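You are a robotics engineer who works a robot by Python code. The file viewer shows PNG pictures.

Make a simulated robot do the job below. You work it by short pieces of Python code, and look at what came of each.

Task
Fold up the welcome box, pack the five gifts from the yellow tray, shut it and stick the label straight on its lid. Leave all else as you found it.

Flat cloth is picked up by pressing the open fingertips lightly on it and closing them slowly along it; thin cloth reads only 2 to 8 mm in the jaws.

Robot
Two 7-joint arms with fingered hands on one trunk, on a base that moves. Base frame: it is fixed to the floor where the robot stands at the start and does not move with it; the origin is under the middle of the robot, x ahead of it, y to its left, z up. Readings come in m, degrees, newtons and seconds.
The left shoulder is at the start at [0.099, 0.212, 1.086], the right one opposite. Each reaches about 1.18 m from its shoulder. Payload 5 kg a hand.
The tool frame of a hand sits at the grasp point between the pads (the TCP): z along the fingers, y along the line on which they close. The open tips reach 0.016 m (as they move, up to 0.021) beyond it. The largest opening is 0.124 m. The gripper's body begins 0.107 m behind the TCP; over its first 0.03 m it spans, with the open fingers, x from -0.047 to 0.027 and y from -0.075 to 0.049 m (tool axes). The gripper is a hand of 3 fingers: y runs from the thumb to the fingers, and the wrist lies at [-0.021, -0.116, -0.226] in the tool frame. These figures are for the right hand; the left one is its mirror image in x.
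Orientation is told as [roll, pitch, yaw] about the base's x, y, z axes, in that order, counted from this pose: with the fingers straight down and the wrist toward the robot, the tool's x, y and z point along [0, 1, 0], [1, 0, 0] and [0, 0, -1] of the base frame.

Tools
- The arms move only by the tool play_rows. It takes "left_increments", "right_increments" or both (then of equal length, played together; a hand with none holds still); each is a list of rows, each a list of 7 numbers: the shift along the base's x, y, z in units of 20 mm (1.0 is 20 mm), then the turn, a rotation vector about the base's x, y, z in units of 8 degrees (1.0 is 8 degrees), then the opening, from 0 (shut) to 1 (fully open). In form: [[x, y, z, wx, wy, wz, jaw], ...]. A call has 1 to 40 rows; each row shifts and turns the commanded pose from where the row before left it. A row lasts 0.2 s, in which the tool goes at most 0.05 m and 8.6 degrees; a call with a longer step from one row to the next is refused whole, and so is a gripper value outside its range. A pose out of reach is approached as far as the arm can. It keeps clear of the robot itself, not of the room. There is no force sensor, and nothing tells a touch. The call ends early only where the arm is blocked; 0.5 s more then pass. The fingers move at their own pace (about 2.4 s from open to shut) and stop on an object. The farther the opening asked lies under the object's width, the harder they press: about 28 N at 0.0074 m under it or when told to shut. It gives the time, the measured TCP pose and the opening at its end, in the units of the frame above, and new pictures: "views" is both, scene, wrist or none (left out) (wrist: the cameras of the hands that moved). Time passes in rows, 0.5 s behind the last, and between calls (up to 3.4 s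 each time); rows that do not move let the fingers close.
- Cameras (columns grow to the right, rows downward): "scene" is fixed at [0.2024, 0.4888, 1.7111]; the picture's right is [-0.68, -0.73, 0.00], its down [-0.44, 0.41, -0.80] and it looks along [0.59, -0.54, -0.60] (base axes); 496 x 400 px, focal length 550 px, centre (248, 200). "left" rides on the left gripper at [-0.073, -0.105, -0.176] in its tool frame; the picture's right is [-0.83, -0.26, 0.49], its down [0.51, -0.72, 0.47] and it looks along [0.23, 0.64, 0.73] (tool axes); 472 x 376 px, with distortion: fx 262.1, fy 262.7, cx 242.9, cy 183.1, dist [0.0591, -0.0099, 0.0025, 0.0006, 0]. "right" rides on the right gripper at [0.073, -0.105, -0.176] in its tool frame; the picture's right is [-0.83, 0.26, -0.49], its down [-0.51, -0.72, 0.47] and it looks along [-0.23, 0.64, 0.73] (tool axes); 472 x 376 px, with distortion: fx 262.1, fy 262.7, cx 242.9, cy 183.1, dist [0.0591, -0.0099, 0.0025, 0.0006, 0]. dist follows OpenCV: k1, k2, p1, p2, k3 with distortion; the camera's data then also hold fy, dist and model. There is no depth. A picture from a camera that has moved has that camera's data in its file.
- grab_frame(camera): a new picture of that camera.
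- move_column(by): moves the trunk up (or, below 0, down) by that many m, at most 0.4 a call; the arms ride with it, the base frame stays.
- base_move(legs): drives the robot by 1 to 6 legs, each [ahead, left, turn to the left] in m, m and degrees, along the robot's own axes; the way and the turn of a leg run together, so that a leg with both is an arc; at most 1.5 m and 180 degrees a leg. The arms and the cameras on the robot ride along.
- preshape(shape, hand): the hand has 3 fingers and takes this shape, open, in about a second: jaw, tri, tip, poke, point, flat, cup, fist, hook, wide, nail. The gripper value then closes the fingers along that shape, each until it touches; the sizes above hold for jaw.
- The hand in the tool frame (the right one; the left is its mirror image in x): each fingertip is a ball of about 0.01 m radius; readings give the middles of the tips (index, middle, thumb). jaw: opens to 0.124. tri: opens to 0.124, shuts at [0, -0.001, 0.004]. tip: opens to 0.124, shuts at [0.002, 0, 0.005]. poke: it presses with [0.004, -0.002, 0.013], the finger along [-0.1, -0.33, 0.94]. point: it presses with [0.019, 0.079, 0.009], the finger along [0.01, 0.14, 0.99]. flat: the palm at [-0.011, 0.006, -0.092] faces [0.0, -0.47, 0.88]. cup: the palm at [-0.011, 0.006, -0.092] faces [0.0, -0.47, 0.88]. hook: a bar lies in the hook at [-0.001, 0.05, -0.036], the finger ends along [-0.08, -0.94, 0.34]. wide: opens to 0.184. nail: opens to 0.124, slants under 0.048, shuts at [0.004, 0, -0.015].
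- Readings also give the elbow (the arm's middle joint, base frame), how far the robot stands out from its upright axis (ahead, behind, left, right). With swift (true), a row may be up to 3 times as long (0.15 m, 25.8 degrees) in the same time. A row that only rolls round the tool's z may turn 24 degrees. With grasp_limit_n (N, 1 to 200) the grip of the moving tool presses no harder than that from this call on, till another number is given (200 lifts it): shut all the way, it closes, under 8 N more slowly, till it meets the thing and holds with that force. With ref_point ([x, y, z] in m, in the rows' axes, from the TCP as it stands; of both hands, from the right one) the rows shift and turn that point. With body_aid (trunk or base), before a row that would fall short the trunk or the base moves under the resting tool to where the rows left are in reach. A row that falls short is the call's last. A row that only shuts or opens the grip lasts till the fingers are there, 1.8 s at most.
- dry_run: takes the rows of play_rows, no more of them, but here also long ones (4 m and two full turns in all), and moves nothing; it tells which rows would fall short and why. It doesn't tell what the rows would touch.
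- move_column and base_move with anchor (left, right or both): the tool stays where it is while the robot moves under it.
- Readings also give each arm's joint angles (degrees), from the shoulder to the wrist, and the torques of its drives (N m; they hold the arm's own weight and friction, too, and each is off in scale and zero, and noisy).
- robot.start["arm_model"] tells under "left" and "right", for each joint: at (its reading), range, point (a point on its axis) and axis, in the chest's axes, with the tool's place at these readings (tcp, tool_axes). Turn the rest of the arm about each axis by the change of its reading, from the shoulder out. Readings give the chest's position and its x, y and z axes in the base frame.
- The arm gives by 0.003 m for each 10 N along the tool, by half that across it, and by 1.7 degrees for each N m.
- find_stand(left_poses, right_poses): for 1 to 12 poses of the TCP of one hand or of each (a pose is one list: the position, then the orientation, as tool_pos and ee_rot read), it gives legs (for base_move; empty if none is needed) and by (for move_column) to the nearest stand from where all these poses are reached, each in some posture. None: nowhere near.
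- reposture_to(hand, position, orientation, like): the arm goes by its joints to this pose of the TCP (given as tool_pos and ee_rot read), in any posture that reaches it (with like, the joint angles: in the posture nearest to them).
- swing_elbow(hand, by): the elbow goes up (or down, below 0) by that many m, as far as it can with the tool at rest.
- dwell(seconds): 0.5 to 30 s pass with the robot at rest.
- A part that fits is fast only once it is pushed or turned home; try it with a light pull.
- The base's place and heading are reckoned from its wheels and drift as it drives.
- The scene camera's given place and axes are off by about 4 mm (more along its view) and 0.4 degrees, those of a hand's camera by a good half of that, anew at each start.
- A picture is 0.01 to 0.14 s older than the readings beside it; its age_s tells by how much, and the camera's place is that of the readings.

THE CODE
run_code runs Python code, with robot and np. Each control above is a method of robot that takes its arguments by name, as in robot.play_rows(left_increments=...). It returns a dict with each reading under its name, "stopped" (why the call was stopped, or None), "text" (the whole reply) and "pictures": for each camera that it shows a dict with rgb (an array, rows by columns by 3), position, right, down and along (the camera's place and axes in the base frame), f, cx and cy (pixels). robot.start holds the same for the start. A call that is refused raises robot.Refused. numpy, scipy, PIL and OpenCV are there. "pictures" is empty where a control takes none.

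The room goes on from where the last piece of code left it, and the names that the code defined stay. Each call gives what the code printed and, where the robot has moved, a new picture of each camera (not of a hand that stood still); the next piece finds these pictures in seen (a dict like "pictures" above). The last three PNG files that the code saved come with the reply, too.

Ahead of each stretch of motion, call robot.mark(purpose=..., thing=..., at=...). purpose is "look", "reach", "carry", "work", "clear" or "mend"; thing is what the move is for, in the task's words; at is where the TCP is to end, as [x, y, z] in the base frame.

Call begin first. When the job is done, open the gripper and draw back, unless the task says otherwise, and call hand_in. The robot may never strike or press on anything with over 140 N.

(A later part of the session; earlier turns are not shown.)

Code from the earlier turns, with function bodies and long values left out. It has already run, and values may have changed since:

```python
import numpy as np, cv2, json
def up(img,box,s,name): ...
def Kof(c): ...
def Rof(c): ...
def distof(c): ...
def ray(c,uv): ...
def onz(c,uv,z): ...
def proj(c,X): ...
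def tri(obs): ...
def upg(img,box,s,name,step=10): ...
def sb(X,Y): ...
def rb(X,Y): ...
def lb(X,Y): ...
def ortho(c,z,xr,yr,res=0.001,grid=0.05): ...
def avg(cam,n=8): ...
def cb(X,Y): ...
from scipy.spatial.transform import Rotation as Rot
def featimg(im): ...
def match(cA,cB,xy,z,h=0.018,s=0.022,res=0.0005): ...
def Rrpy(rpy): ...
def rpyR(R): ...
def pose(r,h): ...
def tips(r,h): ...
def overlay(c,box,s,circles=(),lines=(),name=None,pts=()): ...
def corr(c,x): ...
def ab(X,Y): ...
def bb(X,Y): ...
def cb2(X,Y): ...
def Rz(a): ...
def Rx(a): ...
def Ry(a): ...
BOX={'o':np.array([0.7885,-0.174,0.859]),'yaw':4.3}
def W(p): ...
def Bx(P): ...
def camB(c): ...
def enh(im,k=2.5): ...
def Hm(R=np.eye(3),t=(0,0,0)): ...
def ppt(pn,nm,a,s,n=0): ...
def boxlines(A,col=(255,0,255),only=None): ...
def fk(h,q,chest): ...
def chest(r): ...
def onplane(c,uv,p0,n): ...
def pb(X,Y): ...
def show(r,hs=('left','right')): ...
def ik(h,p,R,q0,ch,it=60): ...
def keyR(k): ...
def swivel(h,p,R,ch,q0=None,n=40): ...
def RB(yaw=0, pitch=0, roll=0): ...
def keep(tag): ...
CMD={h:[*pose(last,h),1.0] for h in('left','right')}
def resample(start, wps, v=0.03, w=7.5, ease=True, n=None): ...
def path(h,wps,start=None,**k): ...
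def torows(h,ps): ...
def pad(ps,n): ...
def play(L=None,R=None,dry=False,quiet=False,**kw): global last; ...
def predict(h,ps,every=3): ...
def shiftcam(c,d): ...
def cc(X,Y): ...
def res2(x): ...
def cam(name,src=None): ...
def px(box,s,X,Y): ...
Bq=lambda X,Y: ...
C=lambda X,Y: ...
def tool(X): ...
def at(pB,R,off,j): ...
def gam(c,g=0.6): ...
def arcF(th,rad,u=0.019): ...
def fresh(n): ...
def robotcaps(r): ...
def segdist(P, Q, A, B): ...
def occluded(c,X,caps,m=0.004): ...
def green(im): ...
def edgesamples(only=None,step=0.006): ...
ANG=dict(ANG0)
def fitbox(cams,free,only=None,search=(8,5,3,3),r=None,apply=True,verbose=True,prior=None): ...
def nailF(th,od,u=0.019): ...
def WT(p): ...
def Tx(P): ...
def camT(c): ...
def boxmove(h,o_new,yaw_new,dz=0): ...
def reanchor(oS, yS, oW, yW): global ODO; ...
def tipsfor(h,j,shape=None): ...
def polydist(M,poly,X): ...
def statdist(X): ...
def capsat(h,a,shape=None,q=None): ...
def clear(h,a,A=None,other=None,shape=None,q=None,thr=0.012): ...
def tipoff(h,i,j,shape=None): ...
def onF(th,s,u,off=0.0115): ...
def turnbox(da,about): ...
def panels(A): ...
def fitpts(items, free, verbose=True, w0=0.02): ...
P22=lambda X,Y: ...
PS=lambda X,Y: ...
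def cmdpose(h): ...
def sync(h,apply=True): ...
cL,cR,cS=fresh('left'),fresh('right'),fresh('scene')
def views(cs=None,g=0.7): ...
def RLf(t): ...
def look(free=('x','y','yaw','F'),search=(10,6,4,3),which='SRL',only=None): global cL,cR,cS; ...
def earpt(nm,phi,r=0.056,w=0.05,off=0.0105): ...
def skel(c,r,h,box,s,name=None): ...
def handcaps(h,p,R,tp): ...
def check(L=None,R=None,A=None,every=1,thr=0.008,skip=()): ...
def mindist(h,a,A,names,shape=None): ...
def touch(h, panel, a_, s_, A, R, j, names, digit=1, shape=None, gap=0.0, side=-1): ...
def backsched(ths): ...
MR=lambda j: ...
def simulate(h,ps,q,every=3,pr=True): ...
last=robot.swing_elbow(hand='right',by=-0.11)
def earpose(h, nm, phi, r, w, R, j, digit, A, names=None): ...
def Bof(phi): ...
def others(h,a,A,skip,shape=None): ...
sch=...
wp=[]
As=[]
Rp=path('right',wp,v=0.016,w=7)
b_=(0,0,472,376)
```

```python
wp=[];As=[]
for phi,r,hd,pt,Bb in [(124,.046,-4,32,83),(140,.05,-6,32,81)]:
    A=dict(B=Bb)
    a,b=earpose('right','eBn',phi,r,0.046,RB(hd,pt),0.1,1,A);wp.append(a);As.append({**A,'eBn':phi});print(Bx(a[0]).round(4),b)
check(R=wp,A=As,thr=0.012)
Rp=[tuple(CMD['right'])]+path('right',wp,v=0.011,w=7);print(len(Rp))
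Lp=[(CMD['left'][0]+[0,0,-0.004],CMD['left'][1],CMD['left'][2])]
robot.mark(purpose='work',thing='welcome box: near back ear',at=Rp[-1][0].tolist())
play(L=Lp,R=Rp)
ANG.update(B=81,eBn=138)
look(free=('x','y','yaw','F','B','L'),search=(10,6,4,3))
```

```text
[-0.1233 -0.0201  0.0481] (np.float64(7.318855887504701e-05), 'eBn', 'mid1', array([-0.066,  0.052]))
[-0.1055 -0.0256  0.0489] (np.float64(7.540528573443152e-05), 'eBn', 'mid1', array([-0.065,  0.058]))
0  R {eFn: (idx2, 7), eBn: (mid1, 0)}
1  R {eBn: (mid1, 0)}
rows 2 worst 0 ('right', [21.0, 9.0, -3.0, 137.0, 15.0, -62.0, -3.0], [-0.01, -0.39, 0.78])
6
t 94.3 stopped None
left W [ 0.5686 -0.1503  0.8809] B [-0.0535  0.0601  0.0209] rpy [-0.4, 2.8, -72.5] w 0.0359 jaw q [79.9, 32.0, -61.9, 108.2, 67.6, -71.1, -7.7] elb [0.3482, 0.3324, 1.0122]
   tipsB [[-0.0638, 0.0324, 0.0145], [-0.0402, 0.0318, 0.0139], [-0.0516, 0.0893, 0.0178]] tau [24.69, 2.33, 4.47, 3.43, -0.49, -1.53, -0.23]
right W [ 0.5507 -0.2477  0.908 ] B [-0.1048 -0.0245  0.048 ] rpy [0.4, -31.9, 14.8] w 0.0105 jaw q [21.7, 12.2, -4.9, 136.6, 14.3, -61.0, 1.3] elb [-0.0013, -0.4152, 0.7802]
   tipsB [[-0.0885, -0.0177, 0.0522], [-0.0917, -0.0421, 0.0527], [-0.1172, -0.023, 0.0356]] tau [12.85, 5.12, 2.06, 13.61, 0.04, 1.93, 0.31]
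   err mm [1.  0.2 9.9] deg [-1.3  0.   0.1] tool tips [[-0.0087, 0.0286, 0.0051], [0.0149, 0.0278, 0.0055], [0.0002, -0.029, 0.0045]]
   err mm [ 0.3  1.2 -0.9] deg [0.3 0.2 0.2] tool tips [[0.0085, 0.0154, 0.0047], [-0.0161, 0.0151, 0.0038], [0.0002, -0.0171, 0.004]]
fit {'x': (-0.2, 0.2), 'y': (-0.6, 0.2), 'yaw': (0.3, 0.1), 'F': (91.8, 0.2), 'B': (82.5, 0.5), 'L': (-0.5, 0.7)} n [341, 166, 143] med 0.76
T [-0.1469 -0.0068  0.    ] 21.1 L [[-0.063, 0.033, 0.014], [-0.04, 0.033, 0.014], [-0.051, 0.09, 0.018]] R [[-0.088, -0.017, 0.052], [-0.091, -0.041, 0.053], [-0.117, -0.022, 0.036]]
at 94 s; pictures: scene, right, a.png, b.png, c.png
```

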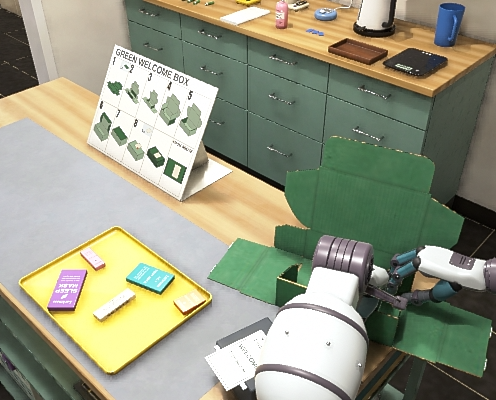

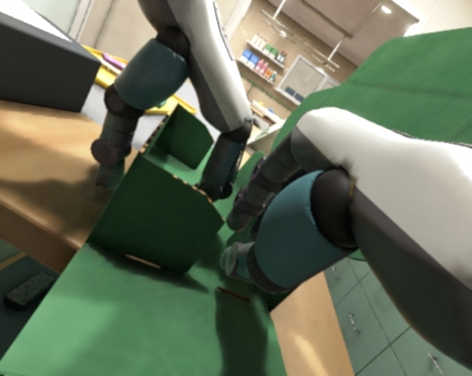

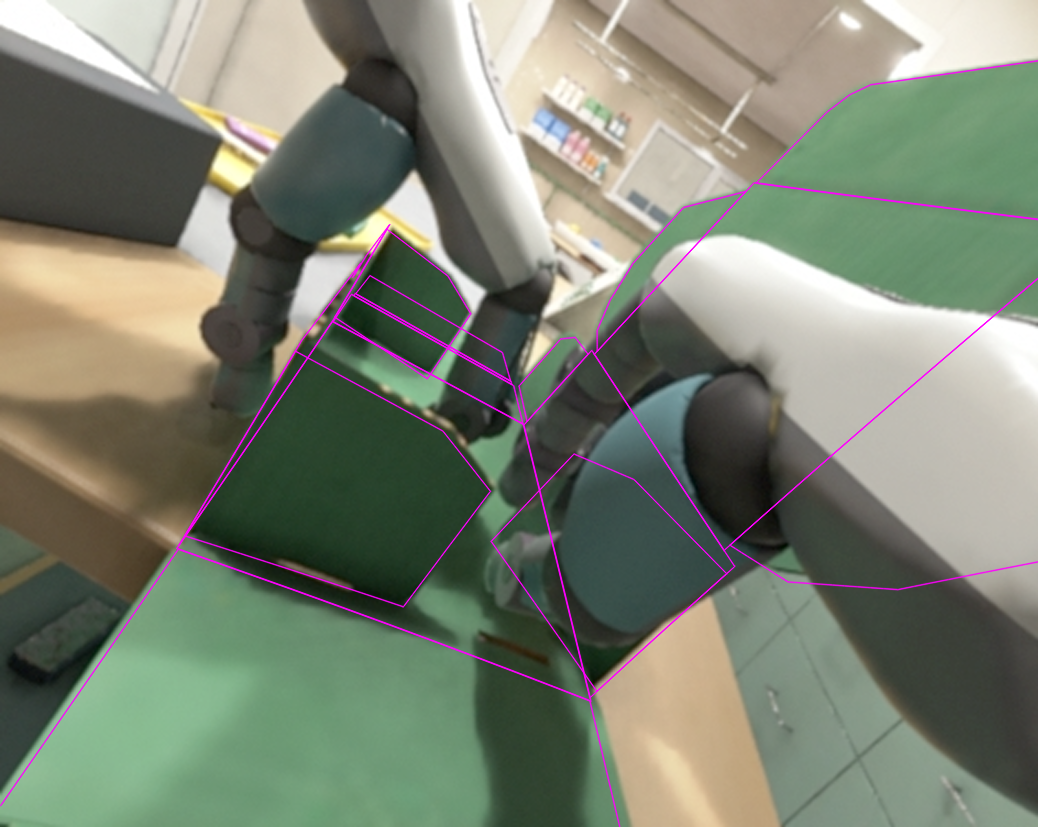

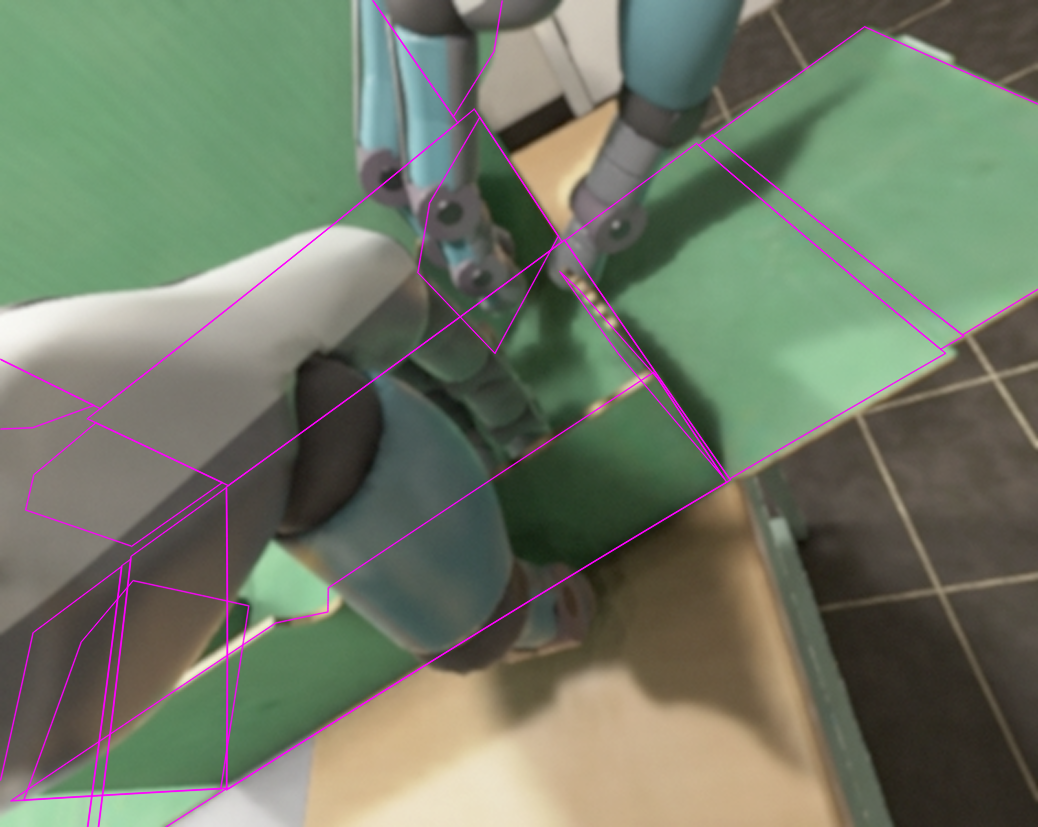

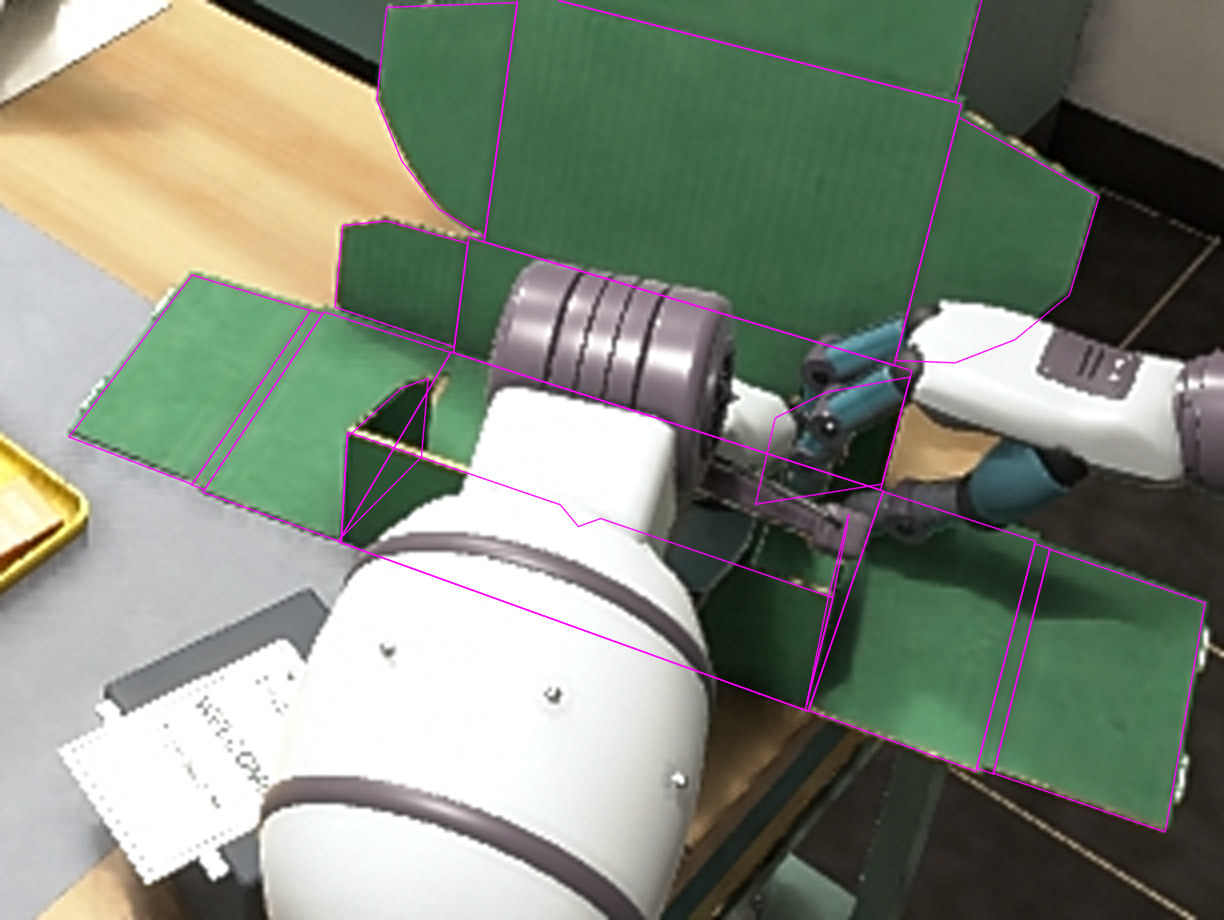

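```python
Aend=dict(B=89,eBn=96,L=0)
ch=chest(last);q0=np.array(last['right_joint angles'])
for hd in (0,15,30,45):
    for pt in (45,60,75):
        for j in (0.1,0.5):
            a,b=touch('right','In',0.0,0.05,{**Aend,'Sn':0},RB(hd,pt),j,['In','Rn','Sn'],digit=1)
            q,e,pts=ik('right',a[0],a[1],q0,ch,200)
            sw=swivel('right',a[0],a[1],ch,q0=q)
            best=max(sw,key=lambda x:x[2]) if sw else None
            print(hd,pt,j,'TCP',Bx(a[0]).round(3),b[1:],'q',q.round(0),round(e,3),'elb',pts[3].round(2),'best',None if best is None else (best[0].round(0).tolist(),best[1].round(2).tolist()))
```

```text
0 45 0.1 TCP [-0.272  0.016 -0.089] ('In', 'mid0', array([0.001, 0.087])) q [-14.  25.  -5. 132.  24.  -6.  -8.] 0.0 elb [-0.25 -0.52  0.9 ] best ([-9.0, 45.0, -18.0, 132.0, -69.0, -19.0, 93.0], [-0.18, -0.65, 0.95])
0 45 0.5 TCP [-0.289  0.015 -0.093] ('In', 'mid0', array([0.001, 0.078])) q [-16.  26.  -4. 132.  25.  -4.  -9.] 0.0 elb [-0.27 -0.53  0.91] best ([-12.0, 45.0, -17.0, 132.0, -76.0, -19.0, 99.0], [-0.19, -0.65, 0.96])
0 60 0.1 TCP [-0.269  0.016 -0.076] ('In', 'mid0', array([0.001, 0.083])) q [-14.  28.  -9. 126.  23.  17.  -7.] 0.0 elb [-0.24 -0.54  0.9 ] best ([-15.0, 10.0, 3.0, 126.0, -46.0, 21.0, 56.0], [-0.28, -0.4, 0.87])
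0 60 0.5 TCP [-0.281  0.015 -0.089] ('In', 'mid0', array([0.  , 0.08])) q [-15.  29.  -9. 124.  22.  19.  -7.] 0.0 elb [-0.25 -0.55  0.91] best ([-16.0, 8.0, 4.0, 124.0, -46.0, 24.0, 55.0], [-0.29, -0.39, 0.87])
0 75 0.1 TCP [-0.266  0.016 -0.066] ('In', 'mid0', array([0.001, 0.084])) q [-10.  28. -13. 117.  19.  37.  -4.] 0.0 elb [-0.22 -0.54  0.89] best ([-12.0, 4.0, 5.0, 117.0, -30.0, 40.0, 39.0], [-0.27, -0.35, 0.85])
0 75 0.5 TCP [-0.272  0.015 -0.077] ('In', 'mid1', array([0.   , 0.079])) q [-10.  28. -13. 116.  19.  39.  -4.] 0.0 elb [-0.23 -0.54  0.89] best ([-12.0, 8.0, 3.0, 116.0, -22.0, 39.0, 32.0], [-0.27, -0.39, 0.86])
15 45 0.1 TCP [-0.275  0.011 -0.09 ] ('In', 'mid0', array([-0.008,  0.086])) q [ -9.  50. -13. 129.  46.   5. -16.] 0.0 elb [-0.15 -0.68  0.97] best ([-6.0, -3.0, 19.0, 129.0, -98.0, 54.0, 105.0], [-0.23, -0.31, 0.83])
15 45 0.5 TCP [-0.291  0.006 -0.093] ('In', 'mid0', array([-0.007,  0.078])) q [-11.  52. -12. 129.  46.   8. -16.] 0.0 elb [-0.16 -0.69  0.99] best ([-8.0, -1.0, 19.0, 129.0, -94.0, 53.0, 103.0], [-0.24, -0.32, 0.84])
15 60 0.1 TCP [-0.273  0.012 -0.076] ('In', 'mid0', array([-0.008,  0.082])) q [ -6.  52. -20. 122.  36.  27.  -7.] 0.0 elb [-0.13 -0.69  0.97] best ([-11.0, 20.0, 4.0, 122.0, -48.0, 31.0, 67.0], [-0.24, -0.49, 0.87])
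15 60 0.5 TCP [-0.284  0.008 -0.089] ('In', 'mid0', array([-0.007,  0.079])) q [ -7.  52. -21. 121.  35.  29.  -6.] 0.0 elb [-0.14 -0.69  0.98] best ([-9.0, 2.0, 16.0, 121.0, -68.0, 50.0, 81.0], [-0.25, -0.34, 0.84])
15 75 0.1 TCP [-0.27   0.013 -0.067] ('In', 'mid0', array([-0.008,  0.083])) q [ -2.  47. -24. 114.  27.  45.  -1.] 0.0 elb [-0.13 -0.66  0.94] best ([-8.0, 12.0, 6.0, 114.0, -35.0, 48.0, 53.0], [-0.23, -0.42, 0.84])
15 75 0.5 TCP [-0.275  0.011 -0.077] ('In', 'mid1', array([-0.009,  0.084])) q [ -2.  47. -24. 113.  26.  46.  -0.] 0.0 elb [-0.13 -0.66  0.94] best ([-8.0, 11.0, 7.0, 113.0, -35.0, 50.0, 53.0], [-0.24, -0.42, 0.84])
30 45 0.1 TCP [-0.278  0.006 -0.094] ('In', 'mid0', array([-0.017,  0.083])) q [ 19.  73. -46. 123.  46.  21.  -5.] 0.0 elb [ 0.   -0.77  1.08] best ([-0.0, 5.0, 19.0, 123.0, -90.0, 66.0, 103.0], [-0.18, -0.37, 0.81])
30 45 0.5 TCP [-0.292 -0.003 -0.094] ('In', 'mid0', array([-0.019,  0.085])) q [ 15.  74. -44. 123.  44.  23.  -4.] 0.0 elb [-0.   -0.77  1.1 ] best ([-0.0, 3.0, 23.0, 123.0, -89.0, 71.0, 103.0], [-0.18, -0.36, 0.81])
30 60 0.1 TCP [-0.275  0.007 -0.078] ('In', 'mid0', array([-0.016,  0.079])) q [ 14.  67. -42. 117.  34.  38.   3.] 0.0 elb [-0.02 -0.75  1.04] best ([-2.0, 9.0, 16.0, 117.0, -67.0, 62.0, 88.0], [-0.2, -0.4, 0.82])
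30 60 0.5 TCP [-0.285  0.001 -0.09 ] ('In', 'mid0', array([-0.015,  0.076])) q [ 12.  67. -42. 115.  33.  40.   4.] 0.0 elb [-0.02 -0.75  1.05] best ([-2.0, 7.0, 19.0, 115.0, -67.0, 65.0, 87.0], [-0.2, -0.39, 0.82])
30 75 0.1 TCP [-0.273  0.009 -0.068] ('In', 'mid0', array([-0.016,  0.08 ])) q [ 12.  59. -39. 109.  26.  53.   8.] 0.0 elb [-0.04 -0.72  0.99] best ([-2.0, 13.0, 10.0, 109.0, -44.0, 62.0, 69.0], [-0.19, -0.43, 0.82])
30 75 0.5 TCP [-0.277  0.005 -0.081] ('In', 'mid0', array([-0.02 ,  0.085])) q [ 12.  59. -40. 107.  25.  55.   9.] 0.0 elb [-0.04 -0.72  0.99] best ([-3.0, 18.0, 7.0, 107.0, -38.0, 60.0, 63.0], [-0.19, -0.47, 0.84])
45 45 0.1 TCP [-0.279  0.001 -0.1  ] ('In', 'mid0', array([-0.032,  0.084])) q [  1.  42.  -2. 116. 121. -47. -91.] 0.0 elb [-0.12 -0.64  0.91] best ([7.0, 10.0, 19.0, 116.0, 95.0, -81.0, -79.0], [-0.13, -0.41, 0.8])
45 45 0.5 TCP [-0.29  -0.012 -0.097] ('In', 'mid0', array([-0.028,  0.079])) q [ -0.  42.   0. 116. 122. -49. -91.] 0.0 elb [-0.13 -0.64  0.92] best ([7.0, 9.0, 22.0, 116.0, 96.0, -83.0, -79.0], [-0.13, -0.41, 0.8])
45 60 0.1 TCP [-0.277  0.002 -0.081] ('In', 'mid0', array([-0.031,  0.082])) q [ 33.  71. -59. 110.  19.  46.  22.] 0.0 elb [ 0.04 -0.76  1.07] best ([4.0, 16.0, 14.0, 110.0, -63.0, 73.0, 89.0], [-0.14, -0.46, 0.81])
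45 60 0.5 TCP [-0.285 -0.006 -0.09 ] ('In', 'mid0', array([-0.029,  0.08 ])) q [ 32.  71. -58. 109.  18.  48.  23.] 0.0 elb [ 0.04 -0.76  1.07] best ([4.0, 15.0, 16.0, 109.0, -64.0, 76.0, 89.0], [-0.14, -0.45, 0.81])
45 75 0.1 TCP [-0.274  0.005 -0.069] ('In', 'mid0', array([-0.024,  0.075])) q [ 28.  63. -53. 103.  18.  61.  22.] 0.0 elb [ 0.03 -0.73  1.01] best ([5.0, 19.0, 8.0, 103.0, -44.0, 74.0, 76.0], [-0.13, -0.48, 0.82])
45 75 0.5 TCP [-0.278  0.    -0.085] ('In', 'mid0', array([-0.028,  0.079])) q [ 28.  62. -53. 101.  17.  63.  22.] 0.0 elb [ 0.03 -0.73  1.  ] best ([4.0, 30.0, -1.0, 101.0, -32.0, 68.0, 65.0], [-0.12, -0.55, 0.85])
at 94 s; pictures: none, as the robot has not moved
```

```python
def touchc(h,panel,a_,s_,A,R,j,names,digit=1,shape=None,gap=0.0,side=-1):
    # like touch, but s_ is where the hand meets the panel
    s=s_
    for _ in range(12):
        a,b=touch(h,panel,a_,s,A,R,j,names,digit,shape,gap,side)
        e=b[3][1]-s_
        if abs(e)<0.002: break
        s-=0.7*e
    return a,b
def sidesched(h,e,sch,A0,a_):
    wp=[];As=[]
    for S,RI,s,hd,pt,j in sch:
        A={**A0,'S'+e:S,'R'+e:RI*0.52 if RI<150 else np.interp(RI,[150,180],[78,90]),'I'+e:RI*0.48 if RI<150 else np.interp(RI,[150,180],[72,90])}
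        a,b=touchc(h,'I'+e,a_,s,A,RB(hd,pt),j,['I'+e]);wp.append(a);As.append(A)
        tp=Bx(a[0]+tipsfor(h,j)@a[1].T)
        print(S,RI,'TCP',Bx(a[0]).round(3),b[2],b[3],'mid',tp[1].round(3),'thb',tp[2].round(3))
    return wp,As
print(panels(ANG)['In'][0].round(2))
schN=[(0,0,.055,10,60,.3),(15,6,.055,9,60,.35),(30,10,.055,8,60,.4),(45,14,.055,6,58,.45),(60,18,.055,4,56,.5),(75,22,.055,2,53,.55),(90,26,.055,0,50,.6),(91,45,.055,0,44,.63),(91,65,.055,0,36,.66),(91,90,.053,0,25,.68),(91,115,.052,0,15,.62),(91,140,.052,0,8,.47),(91,160,.052,0,3,.3),(90,180,.052,0,0,.1)]
wpN,AsN=sidesched('right','n',schN,Aend,-0.012)
Lh=at([0.04,0.036,0.006],RB(-90,-3),tipoff('left',1,0.29),0.29);print(Bx(Lh[0]),Bx(Lh[0]+tipsfor('left',.29)@Lh[1].T).round(3))
check(L=[Lh],R=wpN,A=AsN,thr=0.012,skip=('base','F'))
```

```text
[[ 0.   -1.   -0.   -0.21]
 [ 1.    0.    0.    0.  ]
 [ 0.   -0.    1.    0.  ]
 [ 0.    0.    0.    1.  ]]
0 0 TCP [-0.2   -0.    -0.096] mid0 [-0.025  0.056] mid [-0.18  -0.012 -0.074] thb [-0.212 -0.002 -0.123]
15 6 TCP [-0.256 -0.    -0.041] mid0 [-0.016  0.056] mid [-0.235 -0.012 -0.017] thb [-0.269 -0.002 -0.07 ]
30 10 TCP [-0.242 -0.    -0.004] mid0 [-0.015  0.055] mid [-0.219 -0.012  0.023] thb [-0.256 -0.002 -0.036]
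45 14 TCP [-0.241  0.     0.054] mid1 [-0.012  0.055] mid [-0.216 -0.012  0.083] thb [-0.258 -0.001  0.02 ]
60 18 TCP [-0.21   0.001  0.076] mid1 [-0.012  0.056] mid [-0.182 -0.012  0.107] thb [-0.23 -0.    0.04]
75 22 TCP [-0.176  0.002  0.108] mid2 [-0.012  0.055] mid [-0.146 -0.012  0.14 ] thb [-0.2    0.001  0.071]
90 26 TCP [-0.139  0.003  0.108] mid2 [-0.012  0.055] mid [-0.105 -0.012  0.14 ] thb [-0.167  0.003  0.07 ]
91 45 TCP [-0.123  0.003  0.102] mid2 [-0.012  0.055] mid [-0.085 -0.012  0.132] thb [-0.156  0.003  0.065]
91 65 TCP [-0.113  0.003  0.092] mid2 [-0.012  0.055] mid [-0.07  -0.012  0.117] thb [-0.153  0.003  0.059]
91 90 TCP [-0.11   0.003  0.077] idx2 [0.012 0.052] mid [-0.061 -0.012  0.094] thb [-0.156  0.003  0.052]
91 115 TCP [-0.109  0.003  0.062] idx2 [0.012 0.051] mid [-0.062 -0.012  0.07 ] thb [-0.156  0.003  0.046]
91 140 TCP [-0.016  0.003  0.037] thb1 [0.003 0.051] mid [ 0.022 -0.012  0.038] thb [-0.055  0.003  0.028]
91 160 TCP [-0.039  0.003  0.02 ] thb1 [0.003 0.051] mid [-0.011 -0.012  0.017] thb [-0.068  0.003  0.015]
90 180 TCP [-0.059  0.004 -0.023] thb0 [0.004 0.051] mid [-0.043 -0.012 -0.028] thb [-0.076  0.004 -0.027]
[0.02487    0.06297494 0.01205756] [[0.016 0.037 0.006]
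 [0.04  0.036 0.006]
 [0.025 0.092 0.01 ]]
0  L {table: (idx2, -4)} R {In: (mid0, 0)}
3  L {table: (idx2, -4)} R {In: (mid1, 0)}
5  L {table: (idx2, -4)} R {In: (mid2, 0), IK: np.float64(0.013)}
6  L {table: (idx2, -4)} R {In: (mid2, 0)}
9  L {table: (idx2, -4)} R {In: (idx2, 0)}
11  L {table: (idx2, -4), hand: (idx0, -13)} R {Dn: (wrist, 10), In: (thb1, 0), hand: (idx0, -13)}
12  L {table: (idx2, -4), hand: (idx0, -14)} R {table: (thb2, 5), eFn: (thb0, 11), eBn: (thb0, 10), Dn: (wrist, 8), Rn: (thb0, 10), In: (thb1, 0), hand: (idx0, -14)}
13  L {table: (idx2, -4)} R {table: (idx2, -37), eFn: (thb0, -1), eBn: (thb0, 1), Dn: (wrist, 2), Sn: (thb0, 8), Rn: (thb0, 6), In: (thb0, 0)}
rows 14 worst -37 ('left', [81.0, 32.0, -61.0, 99.0, 69.0, -69.0, -13.0], [0.36, 0.33, 1.02]) ('right', [41.0, 12.0, -15.0, 120.0, 17.0, -93.0, 3.0], [0.15, -0.41, 0.8])
at 94 s; pictures: none, as the robot has not moved
```

```python
def sidesched(h,e,sch,A0,a_,pr=True):
    wp=[];As=[]
    for S,RI,s,hd,pt,j in sch:
        A={**A0,'S'+e:S,'R'+e:RI*0.52 if RI<150 else np.interp(RI,[150,180],[78,90]),'I'+e:RI*0.48 if RI<150 else np.interp(RI,[150,180],[72,90])}
        if RI<100: a,b=touchc(h,'I'+e,a_,s,A,RB(hd,pt),j,['I'+e])
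        else:
            a=at(ppt(panels({**ANG,**A}),'I'+e,a_,s,-0.0108),RB(hd,pt),tipoff(h,1,j),j);b=mindist(h,a,A,['I'+e])
        wp.append(a);As.append(A)
        tp=Bx(a[0]+tipsfor(h,j)@a[1].T)
        if pr: print(S,RI,'TCP',Bx(a[0]).round(3),round(b[0]*1000),b[2],b[3],'mid',tp[1].round(3),'thb',tp[2].round(3))
    return wp,As
schN=[(0,0,.058,8,72,.35),(15,6,.058,8,72,.37),(30,10,.057,8,70,.4),(45,14,.056,8,68,.43),(60,18,.055,8,66,.46),(75,22,.055,8,63,.5),(90,26,.055,6,58,.53),(91,45,.055,4,50,.56),(91,65,.055,2,40,.59),(91,90,.053,0,28,.6),(91,115,.052,0,17,.56),(91,140,.052,0,8,.43),(91,160,.052,0,3,.28),(90,180,.052,0,0,.08)]
wpN,AsN=sidesched('right','n',schN,Aend,-0.012)
def PB(p,hd,pt,j,roll=0): return (W(p),RB(hd,pt,roll),j)
out=[PB([-0.14,-0.026,0.048],0,34,.1),PB([-0.19,-0.028,0.048],8,44,.14),PB([-0.25,-0.028,0.05],12,56,.2)]
under=[PB([-0.305,-0.022,0.035],12,66,.26),PB([-0.335,-0.015,-0.01],10,72,.3),PB([-0.315,-0.006,-0.06],8,72,.33),PB([-0.27,0,-0.084],8,72,.35)]
Rp=path('right',out+under+wpN[:1],v=0.03,w=7)
check(R=Rp,A=Aend,thr=0.012)
predict('right',Rp+path('right',wpN[1:],start=wpN[0],v=0.022,w=6),every=2)
check(L=[Lh],R=wpN,A=AsN,thr=0.012,skip=('base','F'))
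```

```text
0 0 TCP [-0.247  0.001 -0.081] 0 mid0 [-0.016  0.059] mid [-0.231 -0.012 -0.053] thb [-0.254 -0.    -0.113]
15 6 TCP [-0.245  0.001 -0.037] 0 mid0 [-0.017  0.06 ] mid [-0.229 -0.012 -0.008] thb [-0.252 -0.    -0.07 ]
30 10 TCP [-0.258  0.     0.023] 0 mid1 [-0.013  0.059] mid [-0.24  -0.012  0.053] thb [-0.267 -0.001 -0.011]
45 14 TCP [-0.233  0.     0.053] 0 mid1 [-0.013  0.056] mid [-0.213 -0.012  0.085] thb [-0.243 -0.001  0.018]
60 18 TCP [-0.206  0.     0.095] 0 mid2 [-0.012  0.055] mid [-0.185 -0.012  0.127] thb [-0.219 -0.002  0.058]
75 22 TCP [-0.17  -0.     0.106] 0 mid2 [-0.012  0.055] mid [-0.146 -0.012  0.14 ] thb [-0.186 -0.003  0.068]
90 26 TCP [-0.133  0.     0.107] 0 mid2 [-0.012  0.055] mid [-0.105 -0.012  0.14 ] thb [-0.153 -0.002  0.069]
91 45 TCP [-0.118  0.001  0.101] 0 mid2 [-0.012  0.055] mid [-0.085 -0.012  0.132] thb [-0.144 -0.001  0.065]
91 65 TCP [-0.109  0.002  0.091] 0 mid2 [-0.012  0.055] mid [-0.07  -0.012  0.117] thb [-0.142  0.001  0.059]
91 90 TCP [-0.105  0.003  0.076] 0 idx2 [0.012 0.052] mid [-0.061 -0.012  0.094] thb [-0.145  0.003  0.051]
91 115 TCP [-0.105  0.003  0.061] 0 idx2 [0.012 0.051] mid [-0.062 -0.012  0.07 ] thb [-0.148  0.003  0.045]
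91 140 TCP [-0.108  0.003  0.047] 0 idx2 [0.011 0.052] mid [-0.072 -0.012  0.047] thb [-0.144  0.003  0.039]
91 160 TCP [-0.112  0.003  0.037] 0 idx2 [0.012 0.052] mid [-0.086 -0.012  0.034] thb [-0.14   0.003  0.033]
90 180 TCP [-0.118  0.004  0.032] 0 idx2 [0.012 0.052] mid [-0.103 -0.012  0.027] thb [-0.134  0.004  0.028]
0  R {eBn: (idx2, 0)}
1  R {eBn: (mid1, -4)}
6  R {In: (thb2, 7)}
12  R {In: (mid1, 8)}
13  R {In: (mid0, 1)}
14  R {In: (mid0, -1)}
rows 15 worst -4 ('right', [-0.0, 45.0, -25.0, 114.0, 36.0, 41.0, -12.0], [-0.13, -0.65, 0.93])
   0 [ 20.  15.  -4. 138.  18. -59.   0.] e 0.0 elbow [-0.02 -0.44  0.79] wrist [ 0.33 -0.34  1.04]
   2 [  9.  26.   1. 139.  37. -40.  -7.] e 0.0 elbow [-0.1  -0.53  0.83] wrist [ 0.29 -0.4   1.  ]
   4 [ -6.  41.   2. 138.  54. -11. -18.] e 0.0 elbow [-0.16 -0.63  0.93] wrist [ 0.24 -0.44  0.96]
   6 [-17.  58.  -3. 135.  53.  23. -17.] e 0.0 elbow [-0.15 -0.72  1.04] wrist [ 0.19 -0.47  0.91]
   8 [-19.  58. -11. 129.  44.  41. -14.] e 0.0 elbow [-0.16 -0.72  1.05] wrist [ 0.14 -0.47  0.84]
   10 [-14.  53. -18. 122.  39.  46. -13.] e 0.0 elbow [-0.17 -0.69  1.  ] wrist [ 0.14 -0.46  0.78]
   12 [ -6.  48. -23. 117.  37.  44. -12.] e 0.0 elbow [-0.15 -0.66  0.95] wrist [ 0.16 -0.43  0.74]
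   14 [ -0.  45. -25. 114.  36.  41. -12.] e 0.0 elbow [-0.13 -0.65  0.93] wrist [ 0.2  -0.42  0.74]
   16 [ -2.  46. -22. 119.  38.  38. -13.] e 0.0 elbow [-0.13 -0.65  0.94] wrist [ 0.2  -0.42  0.77]
   18 [ -6.  48. -18. 125.  42.  33. -16.] e 0.0 elbow [-0.15 -0.66  0.95] wrist [ 0.2  -0.42  0.82]
   20 [ -8.  47. -12. 131.  46.  26. -18.] e 0.0 elbow [-0.16 -0.66  0.96] wrist [ 0.2  -0.42  0.86]
   22 [ -5.  43.  -8. 135.  50.  15. -21.] e 0.0 elbow [-0.15 -0.64  0.93] wrist [ 0.22 -0.41  0.91]
   24 [ -1.  36.  -4. 138.  53.   1. -23.] e 0.0 elbow [-0.15 -0.6   0.89] wrist [ 0.25 -0.4   0.95]
   26 [  7.  25.  -2. 138.  50. -17. -23.] e 0.0 elbow [-0.11 -0.52  0.83] wrist [ 0.28 -0.38  0.98]
   28 [ 14.  14.  -0. 138.  38. -37. -18.] e 0.0 elbow [-0.07 -0.43  0.79] wrist [ 0.31 -0.36  1.01]
   30 [ 20.   9.  -1. 139.  27. -56. -11.] e 0.0 elbow [-0.02 -0.39  0.78] wrist [ 0.33 -0.34  1.05]
   32 [ 26.   8.  -4. 139.  20. -72.  -6.] e 0.0 elbow [ 0.03 -0.38  0.78] wrist [ 0.35 -0.32  1.08]
   34 [ 32.   8.  -6. 136.  18. -87.  -3.] e 0.0 elbow [ 0.09 -0.38  0.78] wrist [ 0.38 -0.31  1.1 ]
   36 [ 37.   8.  -8. 132.  17. -98.  -1.] e 0.0 elbow [ 0.12 -0.38  0.79] wrist [ 0.41 -0.29  1.12]
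   38 [  39.    9.   -9.  131.   17. -103.   -1.] e 0.0 elbow [ 0.14 -0.38  0.8 ] wrist [ 0.43 -0.29  1.12]
   39 [  39.    9.   -9.  131.   17. -104.   -1.] e 0.0 elbow [ 0.14 -0.38  0.8 ] wrist [ 0.43 -0.29  1.12]
0  L {table: (idx2, -4)} R {In: (mid0, 0)}
2  L {table: (idx2, -4)} R {In: (mid1, 0)}
4  L {table: (idx2, -4)} R {In: (mid2, 0)}
8  L {table: (idx2, -4)} R {Sn: (thb2, 10), In: (mid2, 0)}
9  L {table: (idx2, -4)} R {In: (idx2, 0)}
11  L {table: (idx2, -4)} R {Sn: (thb2, 12), In: (idx2, 0)}
12  L {table: (idx2, -4)} R {Sn: (thb2, 8), In: (idx2, 0)}
13  L {table: (idx2, -4)} R {eFn: (idx2, 0), eBn: (mid2, -1), Sn: (thb2, 1), In: (idx2, 0)}
rows 14 worst -4 ('left', [81.0, 32.0, -61.0, 99.0, 69.0, -69.0, -13.0], [0.36, 0.33, 1.02]) ('right', [41.0, 17.0, -14.0, 131.0, 22.0, -101.0, 8.0], [0.15, -0.45, 0.81])
at 94 s; pictures: none, as the robot has not moved
```

```python
Rp=path('right',out,v=0.03,w=7)
robot.mark(purpose='clear',thing='welcome box: near back ear',at=Rp[-1][0].tolist())
play(R=Rp)
ANG.update(B=90,eBn=96)
look(free=('x','y','yaw','F','B','L','eBn','eFn'),search=(10,6,4,3))
```

```text
t 96.0 stopped None
right W [ 0.4163 -0.3031  0.9083] B [-0.2499 -0.0269  0.0483] rpy [0.2, -56.1, 33.0] w 0.0219 jaw q [-11.6, 53.1, -0.8, 136.8, 60.3, 8.2, -21.5] elb [-0.1501, -0.6998, 0.9997]
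   tipsB [[-0.2351, -0.0156, 0.0631], [-0.2306, -0.0387, 0.0639], [-0.2589, -0.0281, 0.0268]] tau [1.13, 18.52, 7.75, 13.11, 0.17, 1.83, 0.38]
   err mm [-0.3  1.1 -1.7] deg [ 0.1 -0.   0.1] tool tips [[0.008, 0.0217, 0.0057], [-0.0156, 0.0221, 0.0049], [0.0006, -0.0229, 0.0044]]
fit {'x': (0.9, 0.2), 'y': (-0.9, 0.2), 'yaw': (-0.2, 0.1), 'F': (90.6, 0.3), 'B': (85.8, 0.6), 'L': (0.8, 0.8), 'eBn': (95.7, 0.8), 'eFn': (89.7, 0.4)} n [365, 118, 174] med 0.83
T [-0.1461 -0.0078  0.    ] 20.9 L [[-0.064, 0.034, 0.015], [-0.04, 0.033, 0.013], [-0.051, 0.09, 0.018]] R [[-0.236, -0.015, 0.063], [-0.231, -0.038, 0.064], [-0.259, -0.028, 0.027]]
at 96 s; pictures: scene, right, a.png, b.png, c.png
```

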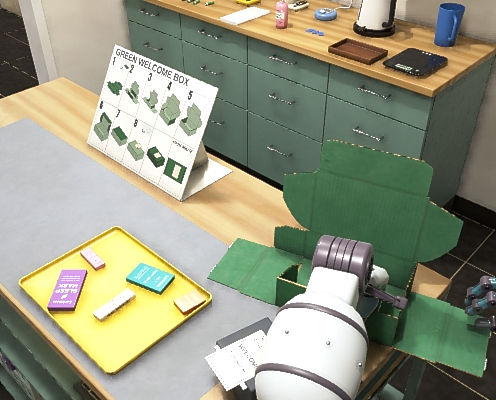

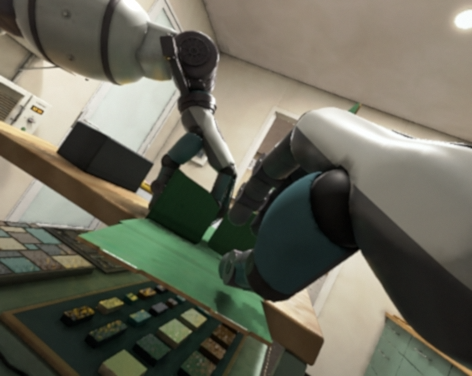

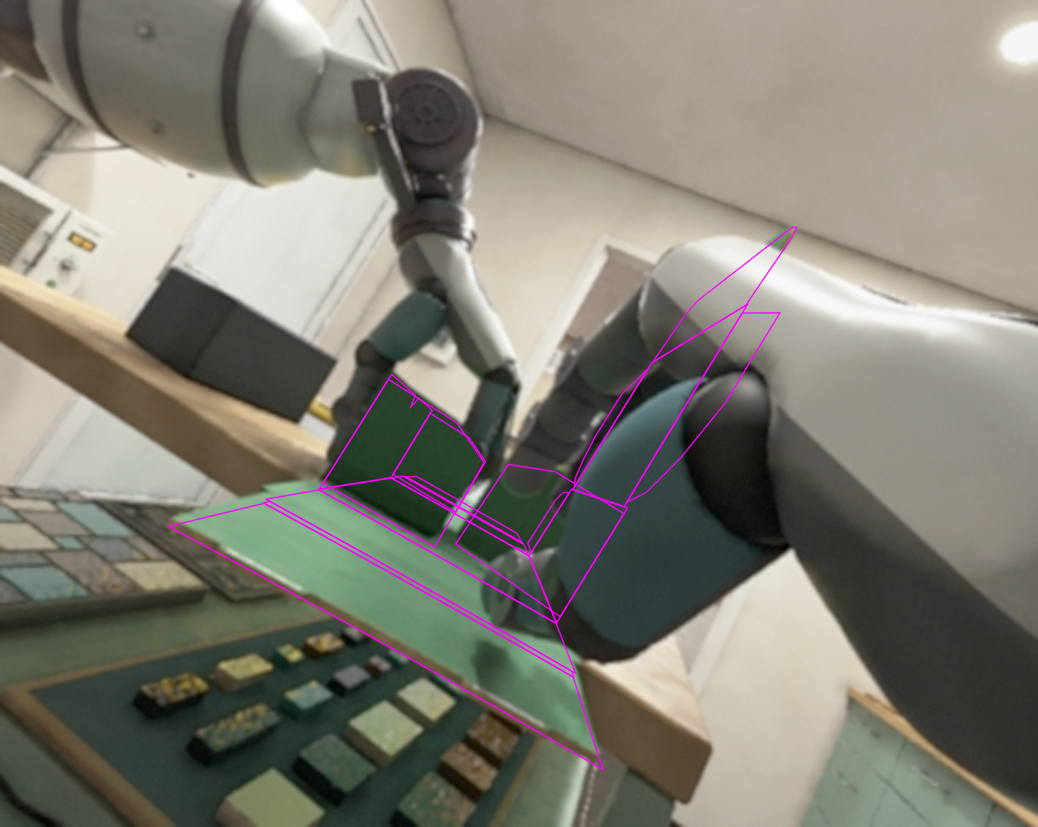

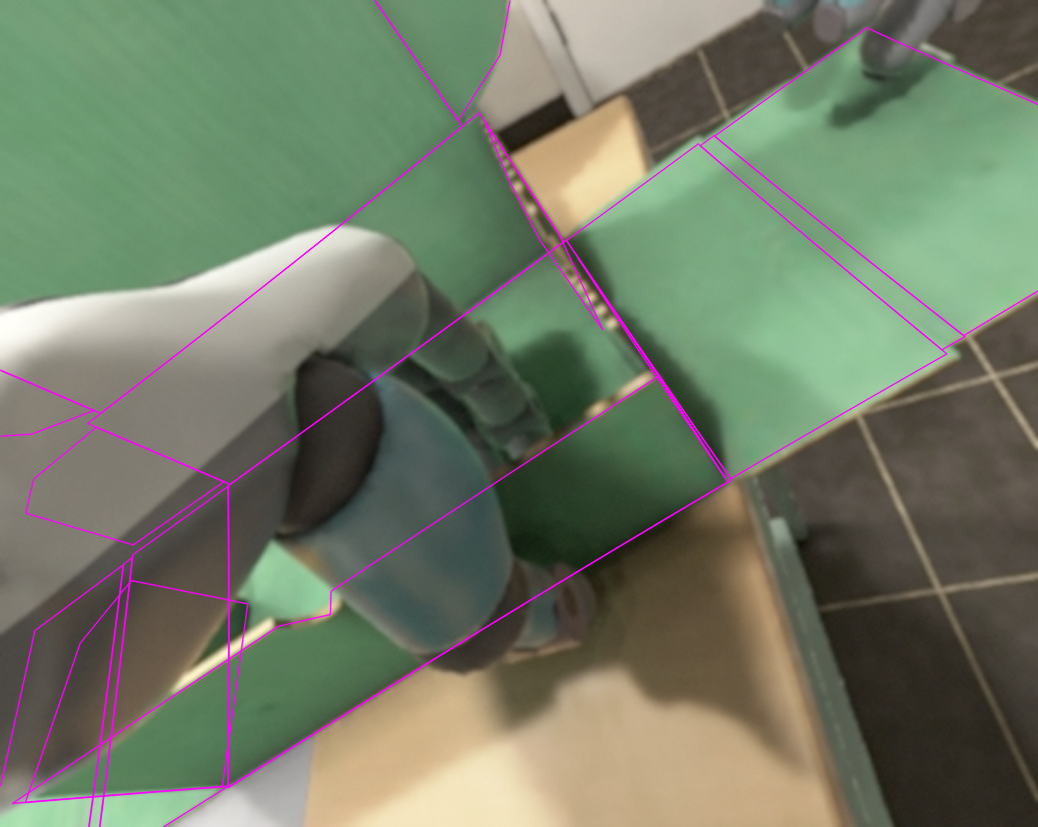

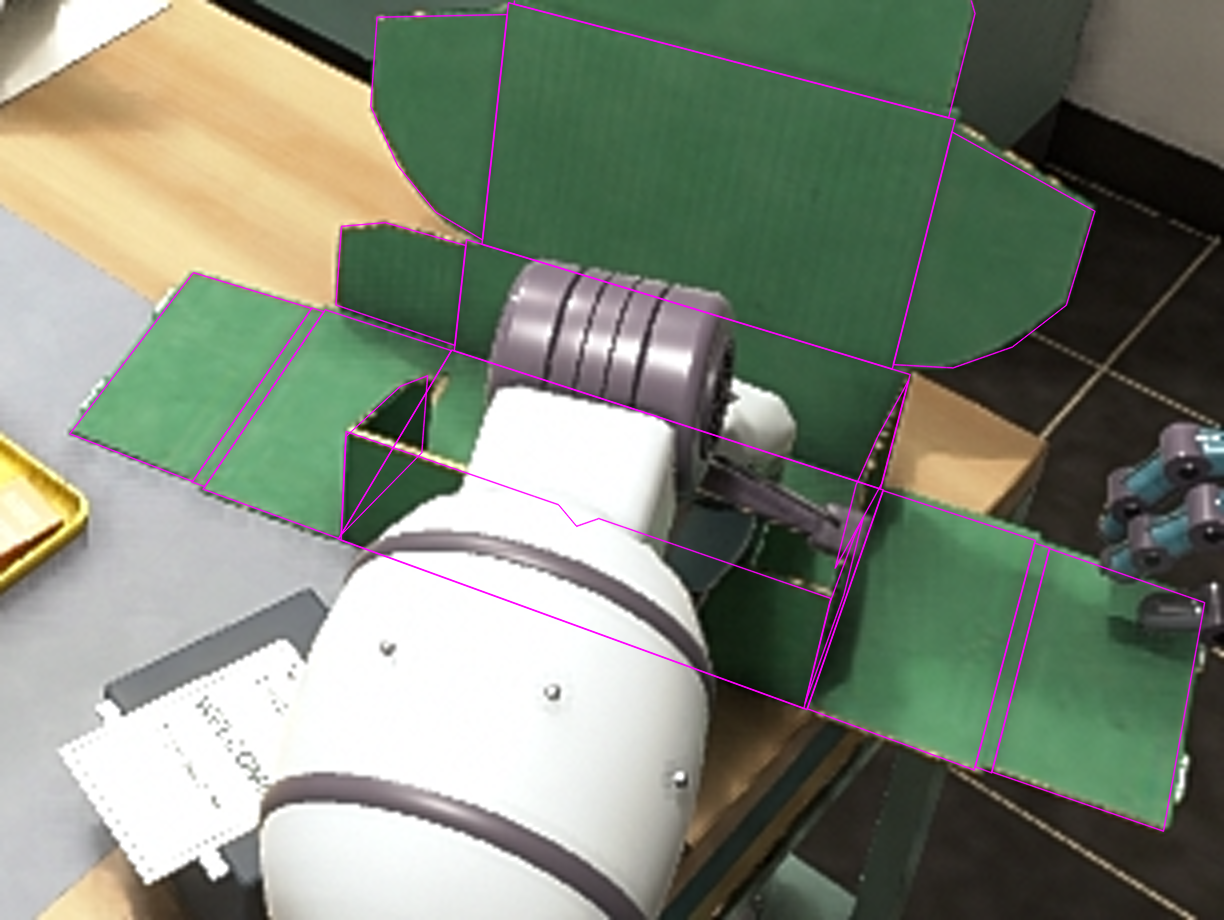

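```python
ANG.update(eFn=95,eBn=94)
Aend=dict(B=86,eBn=94,L=0)
wpN,AsN=sidesched('right','n',schN,Aend,-0.012,pr=False)
under=[PB([-0.305,-0.022,0.035],12,66,.26),PB([-0.338,-0.015,-0.012],10,72,.3),PB([-0.318,-0.006,-0.068],8,72,.33),PB([-0.275,0,-0.092],8,72,.35)]
pre=(wpN[0][0]+[0,0,-0.006],wpN[0][1],wpN[0][2])
Rp=path('right',under+[pre],v=0.03,w=7)
jL=0.29
def Lat(u,v,w,pt=-4,j=0.29): return at([u,v,w],RB(-90,pt),tipoff('left',1,j),j)
Lw=[Lat(-0.038,0.037,0.024),Lat(0.034,0.037,0.024),Lat(0.04,0.037,0.0055)]
Lp=path('left',Lw,v=0.016,n=len(Rp))
check(L=Lp,R=Rp,A=Aend,thr=0.009)
d=play(L=Lp,R=Rp,dry=True)
```

```text
0  L {table: (idx2, 1), base: (idx2, -1), F: (thb2, 1)}
1  L {F: (thb2, 3)}
8  L {table: (idx2, 2), base: (idx2, 0), F: (thb2, 3)} R {In: (mid0, 8)}
9  L {table: (idx2, -4), base: (idx2, -6), F: (thb2, 3)} R {In: (mid0, 5)}
rows 10 worst -6 ('left', [82.0, 31.0, -61.0, 98.0, 69.0, -70.0, -13.0], [0.36, 0.33, 1.03]) ('right', [0.0, 45.0, -26.0, 113.0, 37.0, 41.0, -12.0], [-0.12, -0.65, 0.92])
10 rows: every row is in reach
left fingertips at the last pose, as now bent (base frame): [[0.643, -0.149, 0.865], [0.665, -0.141, 0.865], [0.631, -0.093, 0.87]]
right fingertips at the last pose, as now bent (base frame): [[0.416, -0.263, 0.792], [0.427, -0.284, 0.792], [0.407, -0.277, 0.749]]
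at 96 s; pictures: scene
```

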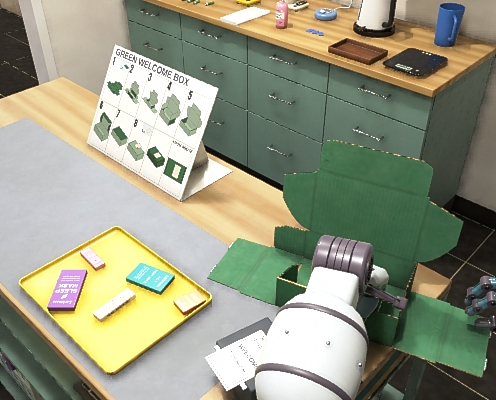

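```python
Lw=[Lat(-0.04,0.038,0.025),Lat(0.036,0.040,0.025),Lat(0.04,0.039,0.0055)]
Lp=path('left',Lw,v=0.016,n=len(Rp))
robot.mark(purpose='reach',thing='welcome box: near side wall',at=Rp[-1][0].tolist())
play(L=Lp,R=Rp)
look(free=('x','y','yaw','F','B','L','Sn'),search=(8,6,4,3),which='SL')
```

```text
t 98.6 stopped None
left W [ 0.6398 -0.1213  0.8797] B [0.0234 0.0636 0.0197] rpy [-0.2, 3.2, -69.3] w 0.0362 jaw q [81.7, 31.1, -59.7, 98.7, 70.0, -70.7, -13.3] elb [0.3624, 0.3253, 1.0221]
   tipsB [[0.0139, 0.0378, 0.0144], [0.0382, 0.0361, 0.0126], [0.0236, 0.0928, 0.0168]] tau [30.36, 4.5, 8.73, 2.74, -1.72, -0.91, -0.36]
right W [ 0.4088 -0.2772  0.7717] B [-2.48e-01  2.00e-04 -8.83e-02] rpy [1.0, -71.9, 28.2] w 0.0424 jaw q [0.2, 45.3, -25.9, 113.4, 36.3, 41.2, -11.5] elb [-0.1241, -0.6472, 0.9247]
   tipsB [[-0.2347, 0.0108, -0.0599], [-0.2315, -0.0131, -0.0602], [-0.2545, -0.0006, -0.1213]] tau [0.63, 17.76, 6.33, 12.69, 0.12, 1.66, 0.32]
   err mm [-0.6 -2.6  7.7] deg [-0.8 -0.1 -0.2] tool tips [[-0.0094, 0.0261, 0.0039], [0.0149, 0.0278, 0.0055], [0.0002, -0.029, 0.0045]]
   err mm [-0.5 -0.9 -1. ] deg [0.2 0.2 0.3] tool tips [[0.0087, 0.0315, 0.0052], [-0.0154, 0.0313, 0.005], [-0.0001, -0.0334, 0.004]]
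fit {'x': (-0.2, 0.1), 'y': (0.4, 0.2), 'yaw': (-0.0, 0.1), 'F': (90.9, 0.2), 'B': (85.4, 0.8), 'L': (1.2, 1.1), 'Sn': (2.3, 0.4)} n [349, 165] med 0.73
T [-0.1462 -0.0073  0.    ] 20.9 L [[0.014, 0.037, 0.014], [0.038, 0.036, 0.013], [0.024, 0.092, 0.017]] R [[-0.235, 0.01, -0.06], [-0.231, -0.014, -0.06], [-0.255, -0.001, -0.121]]
at 99 s; pictures: scene, right, left, a.png, b.png, c.png
```

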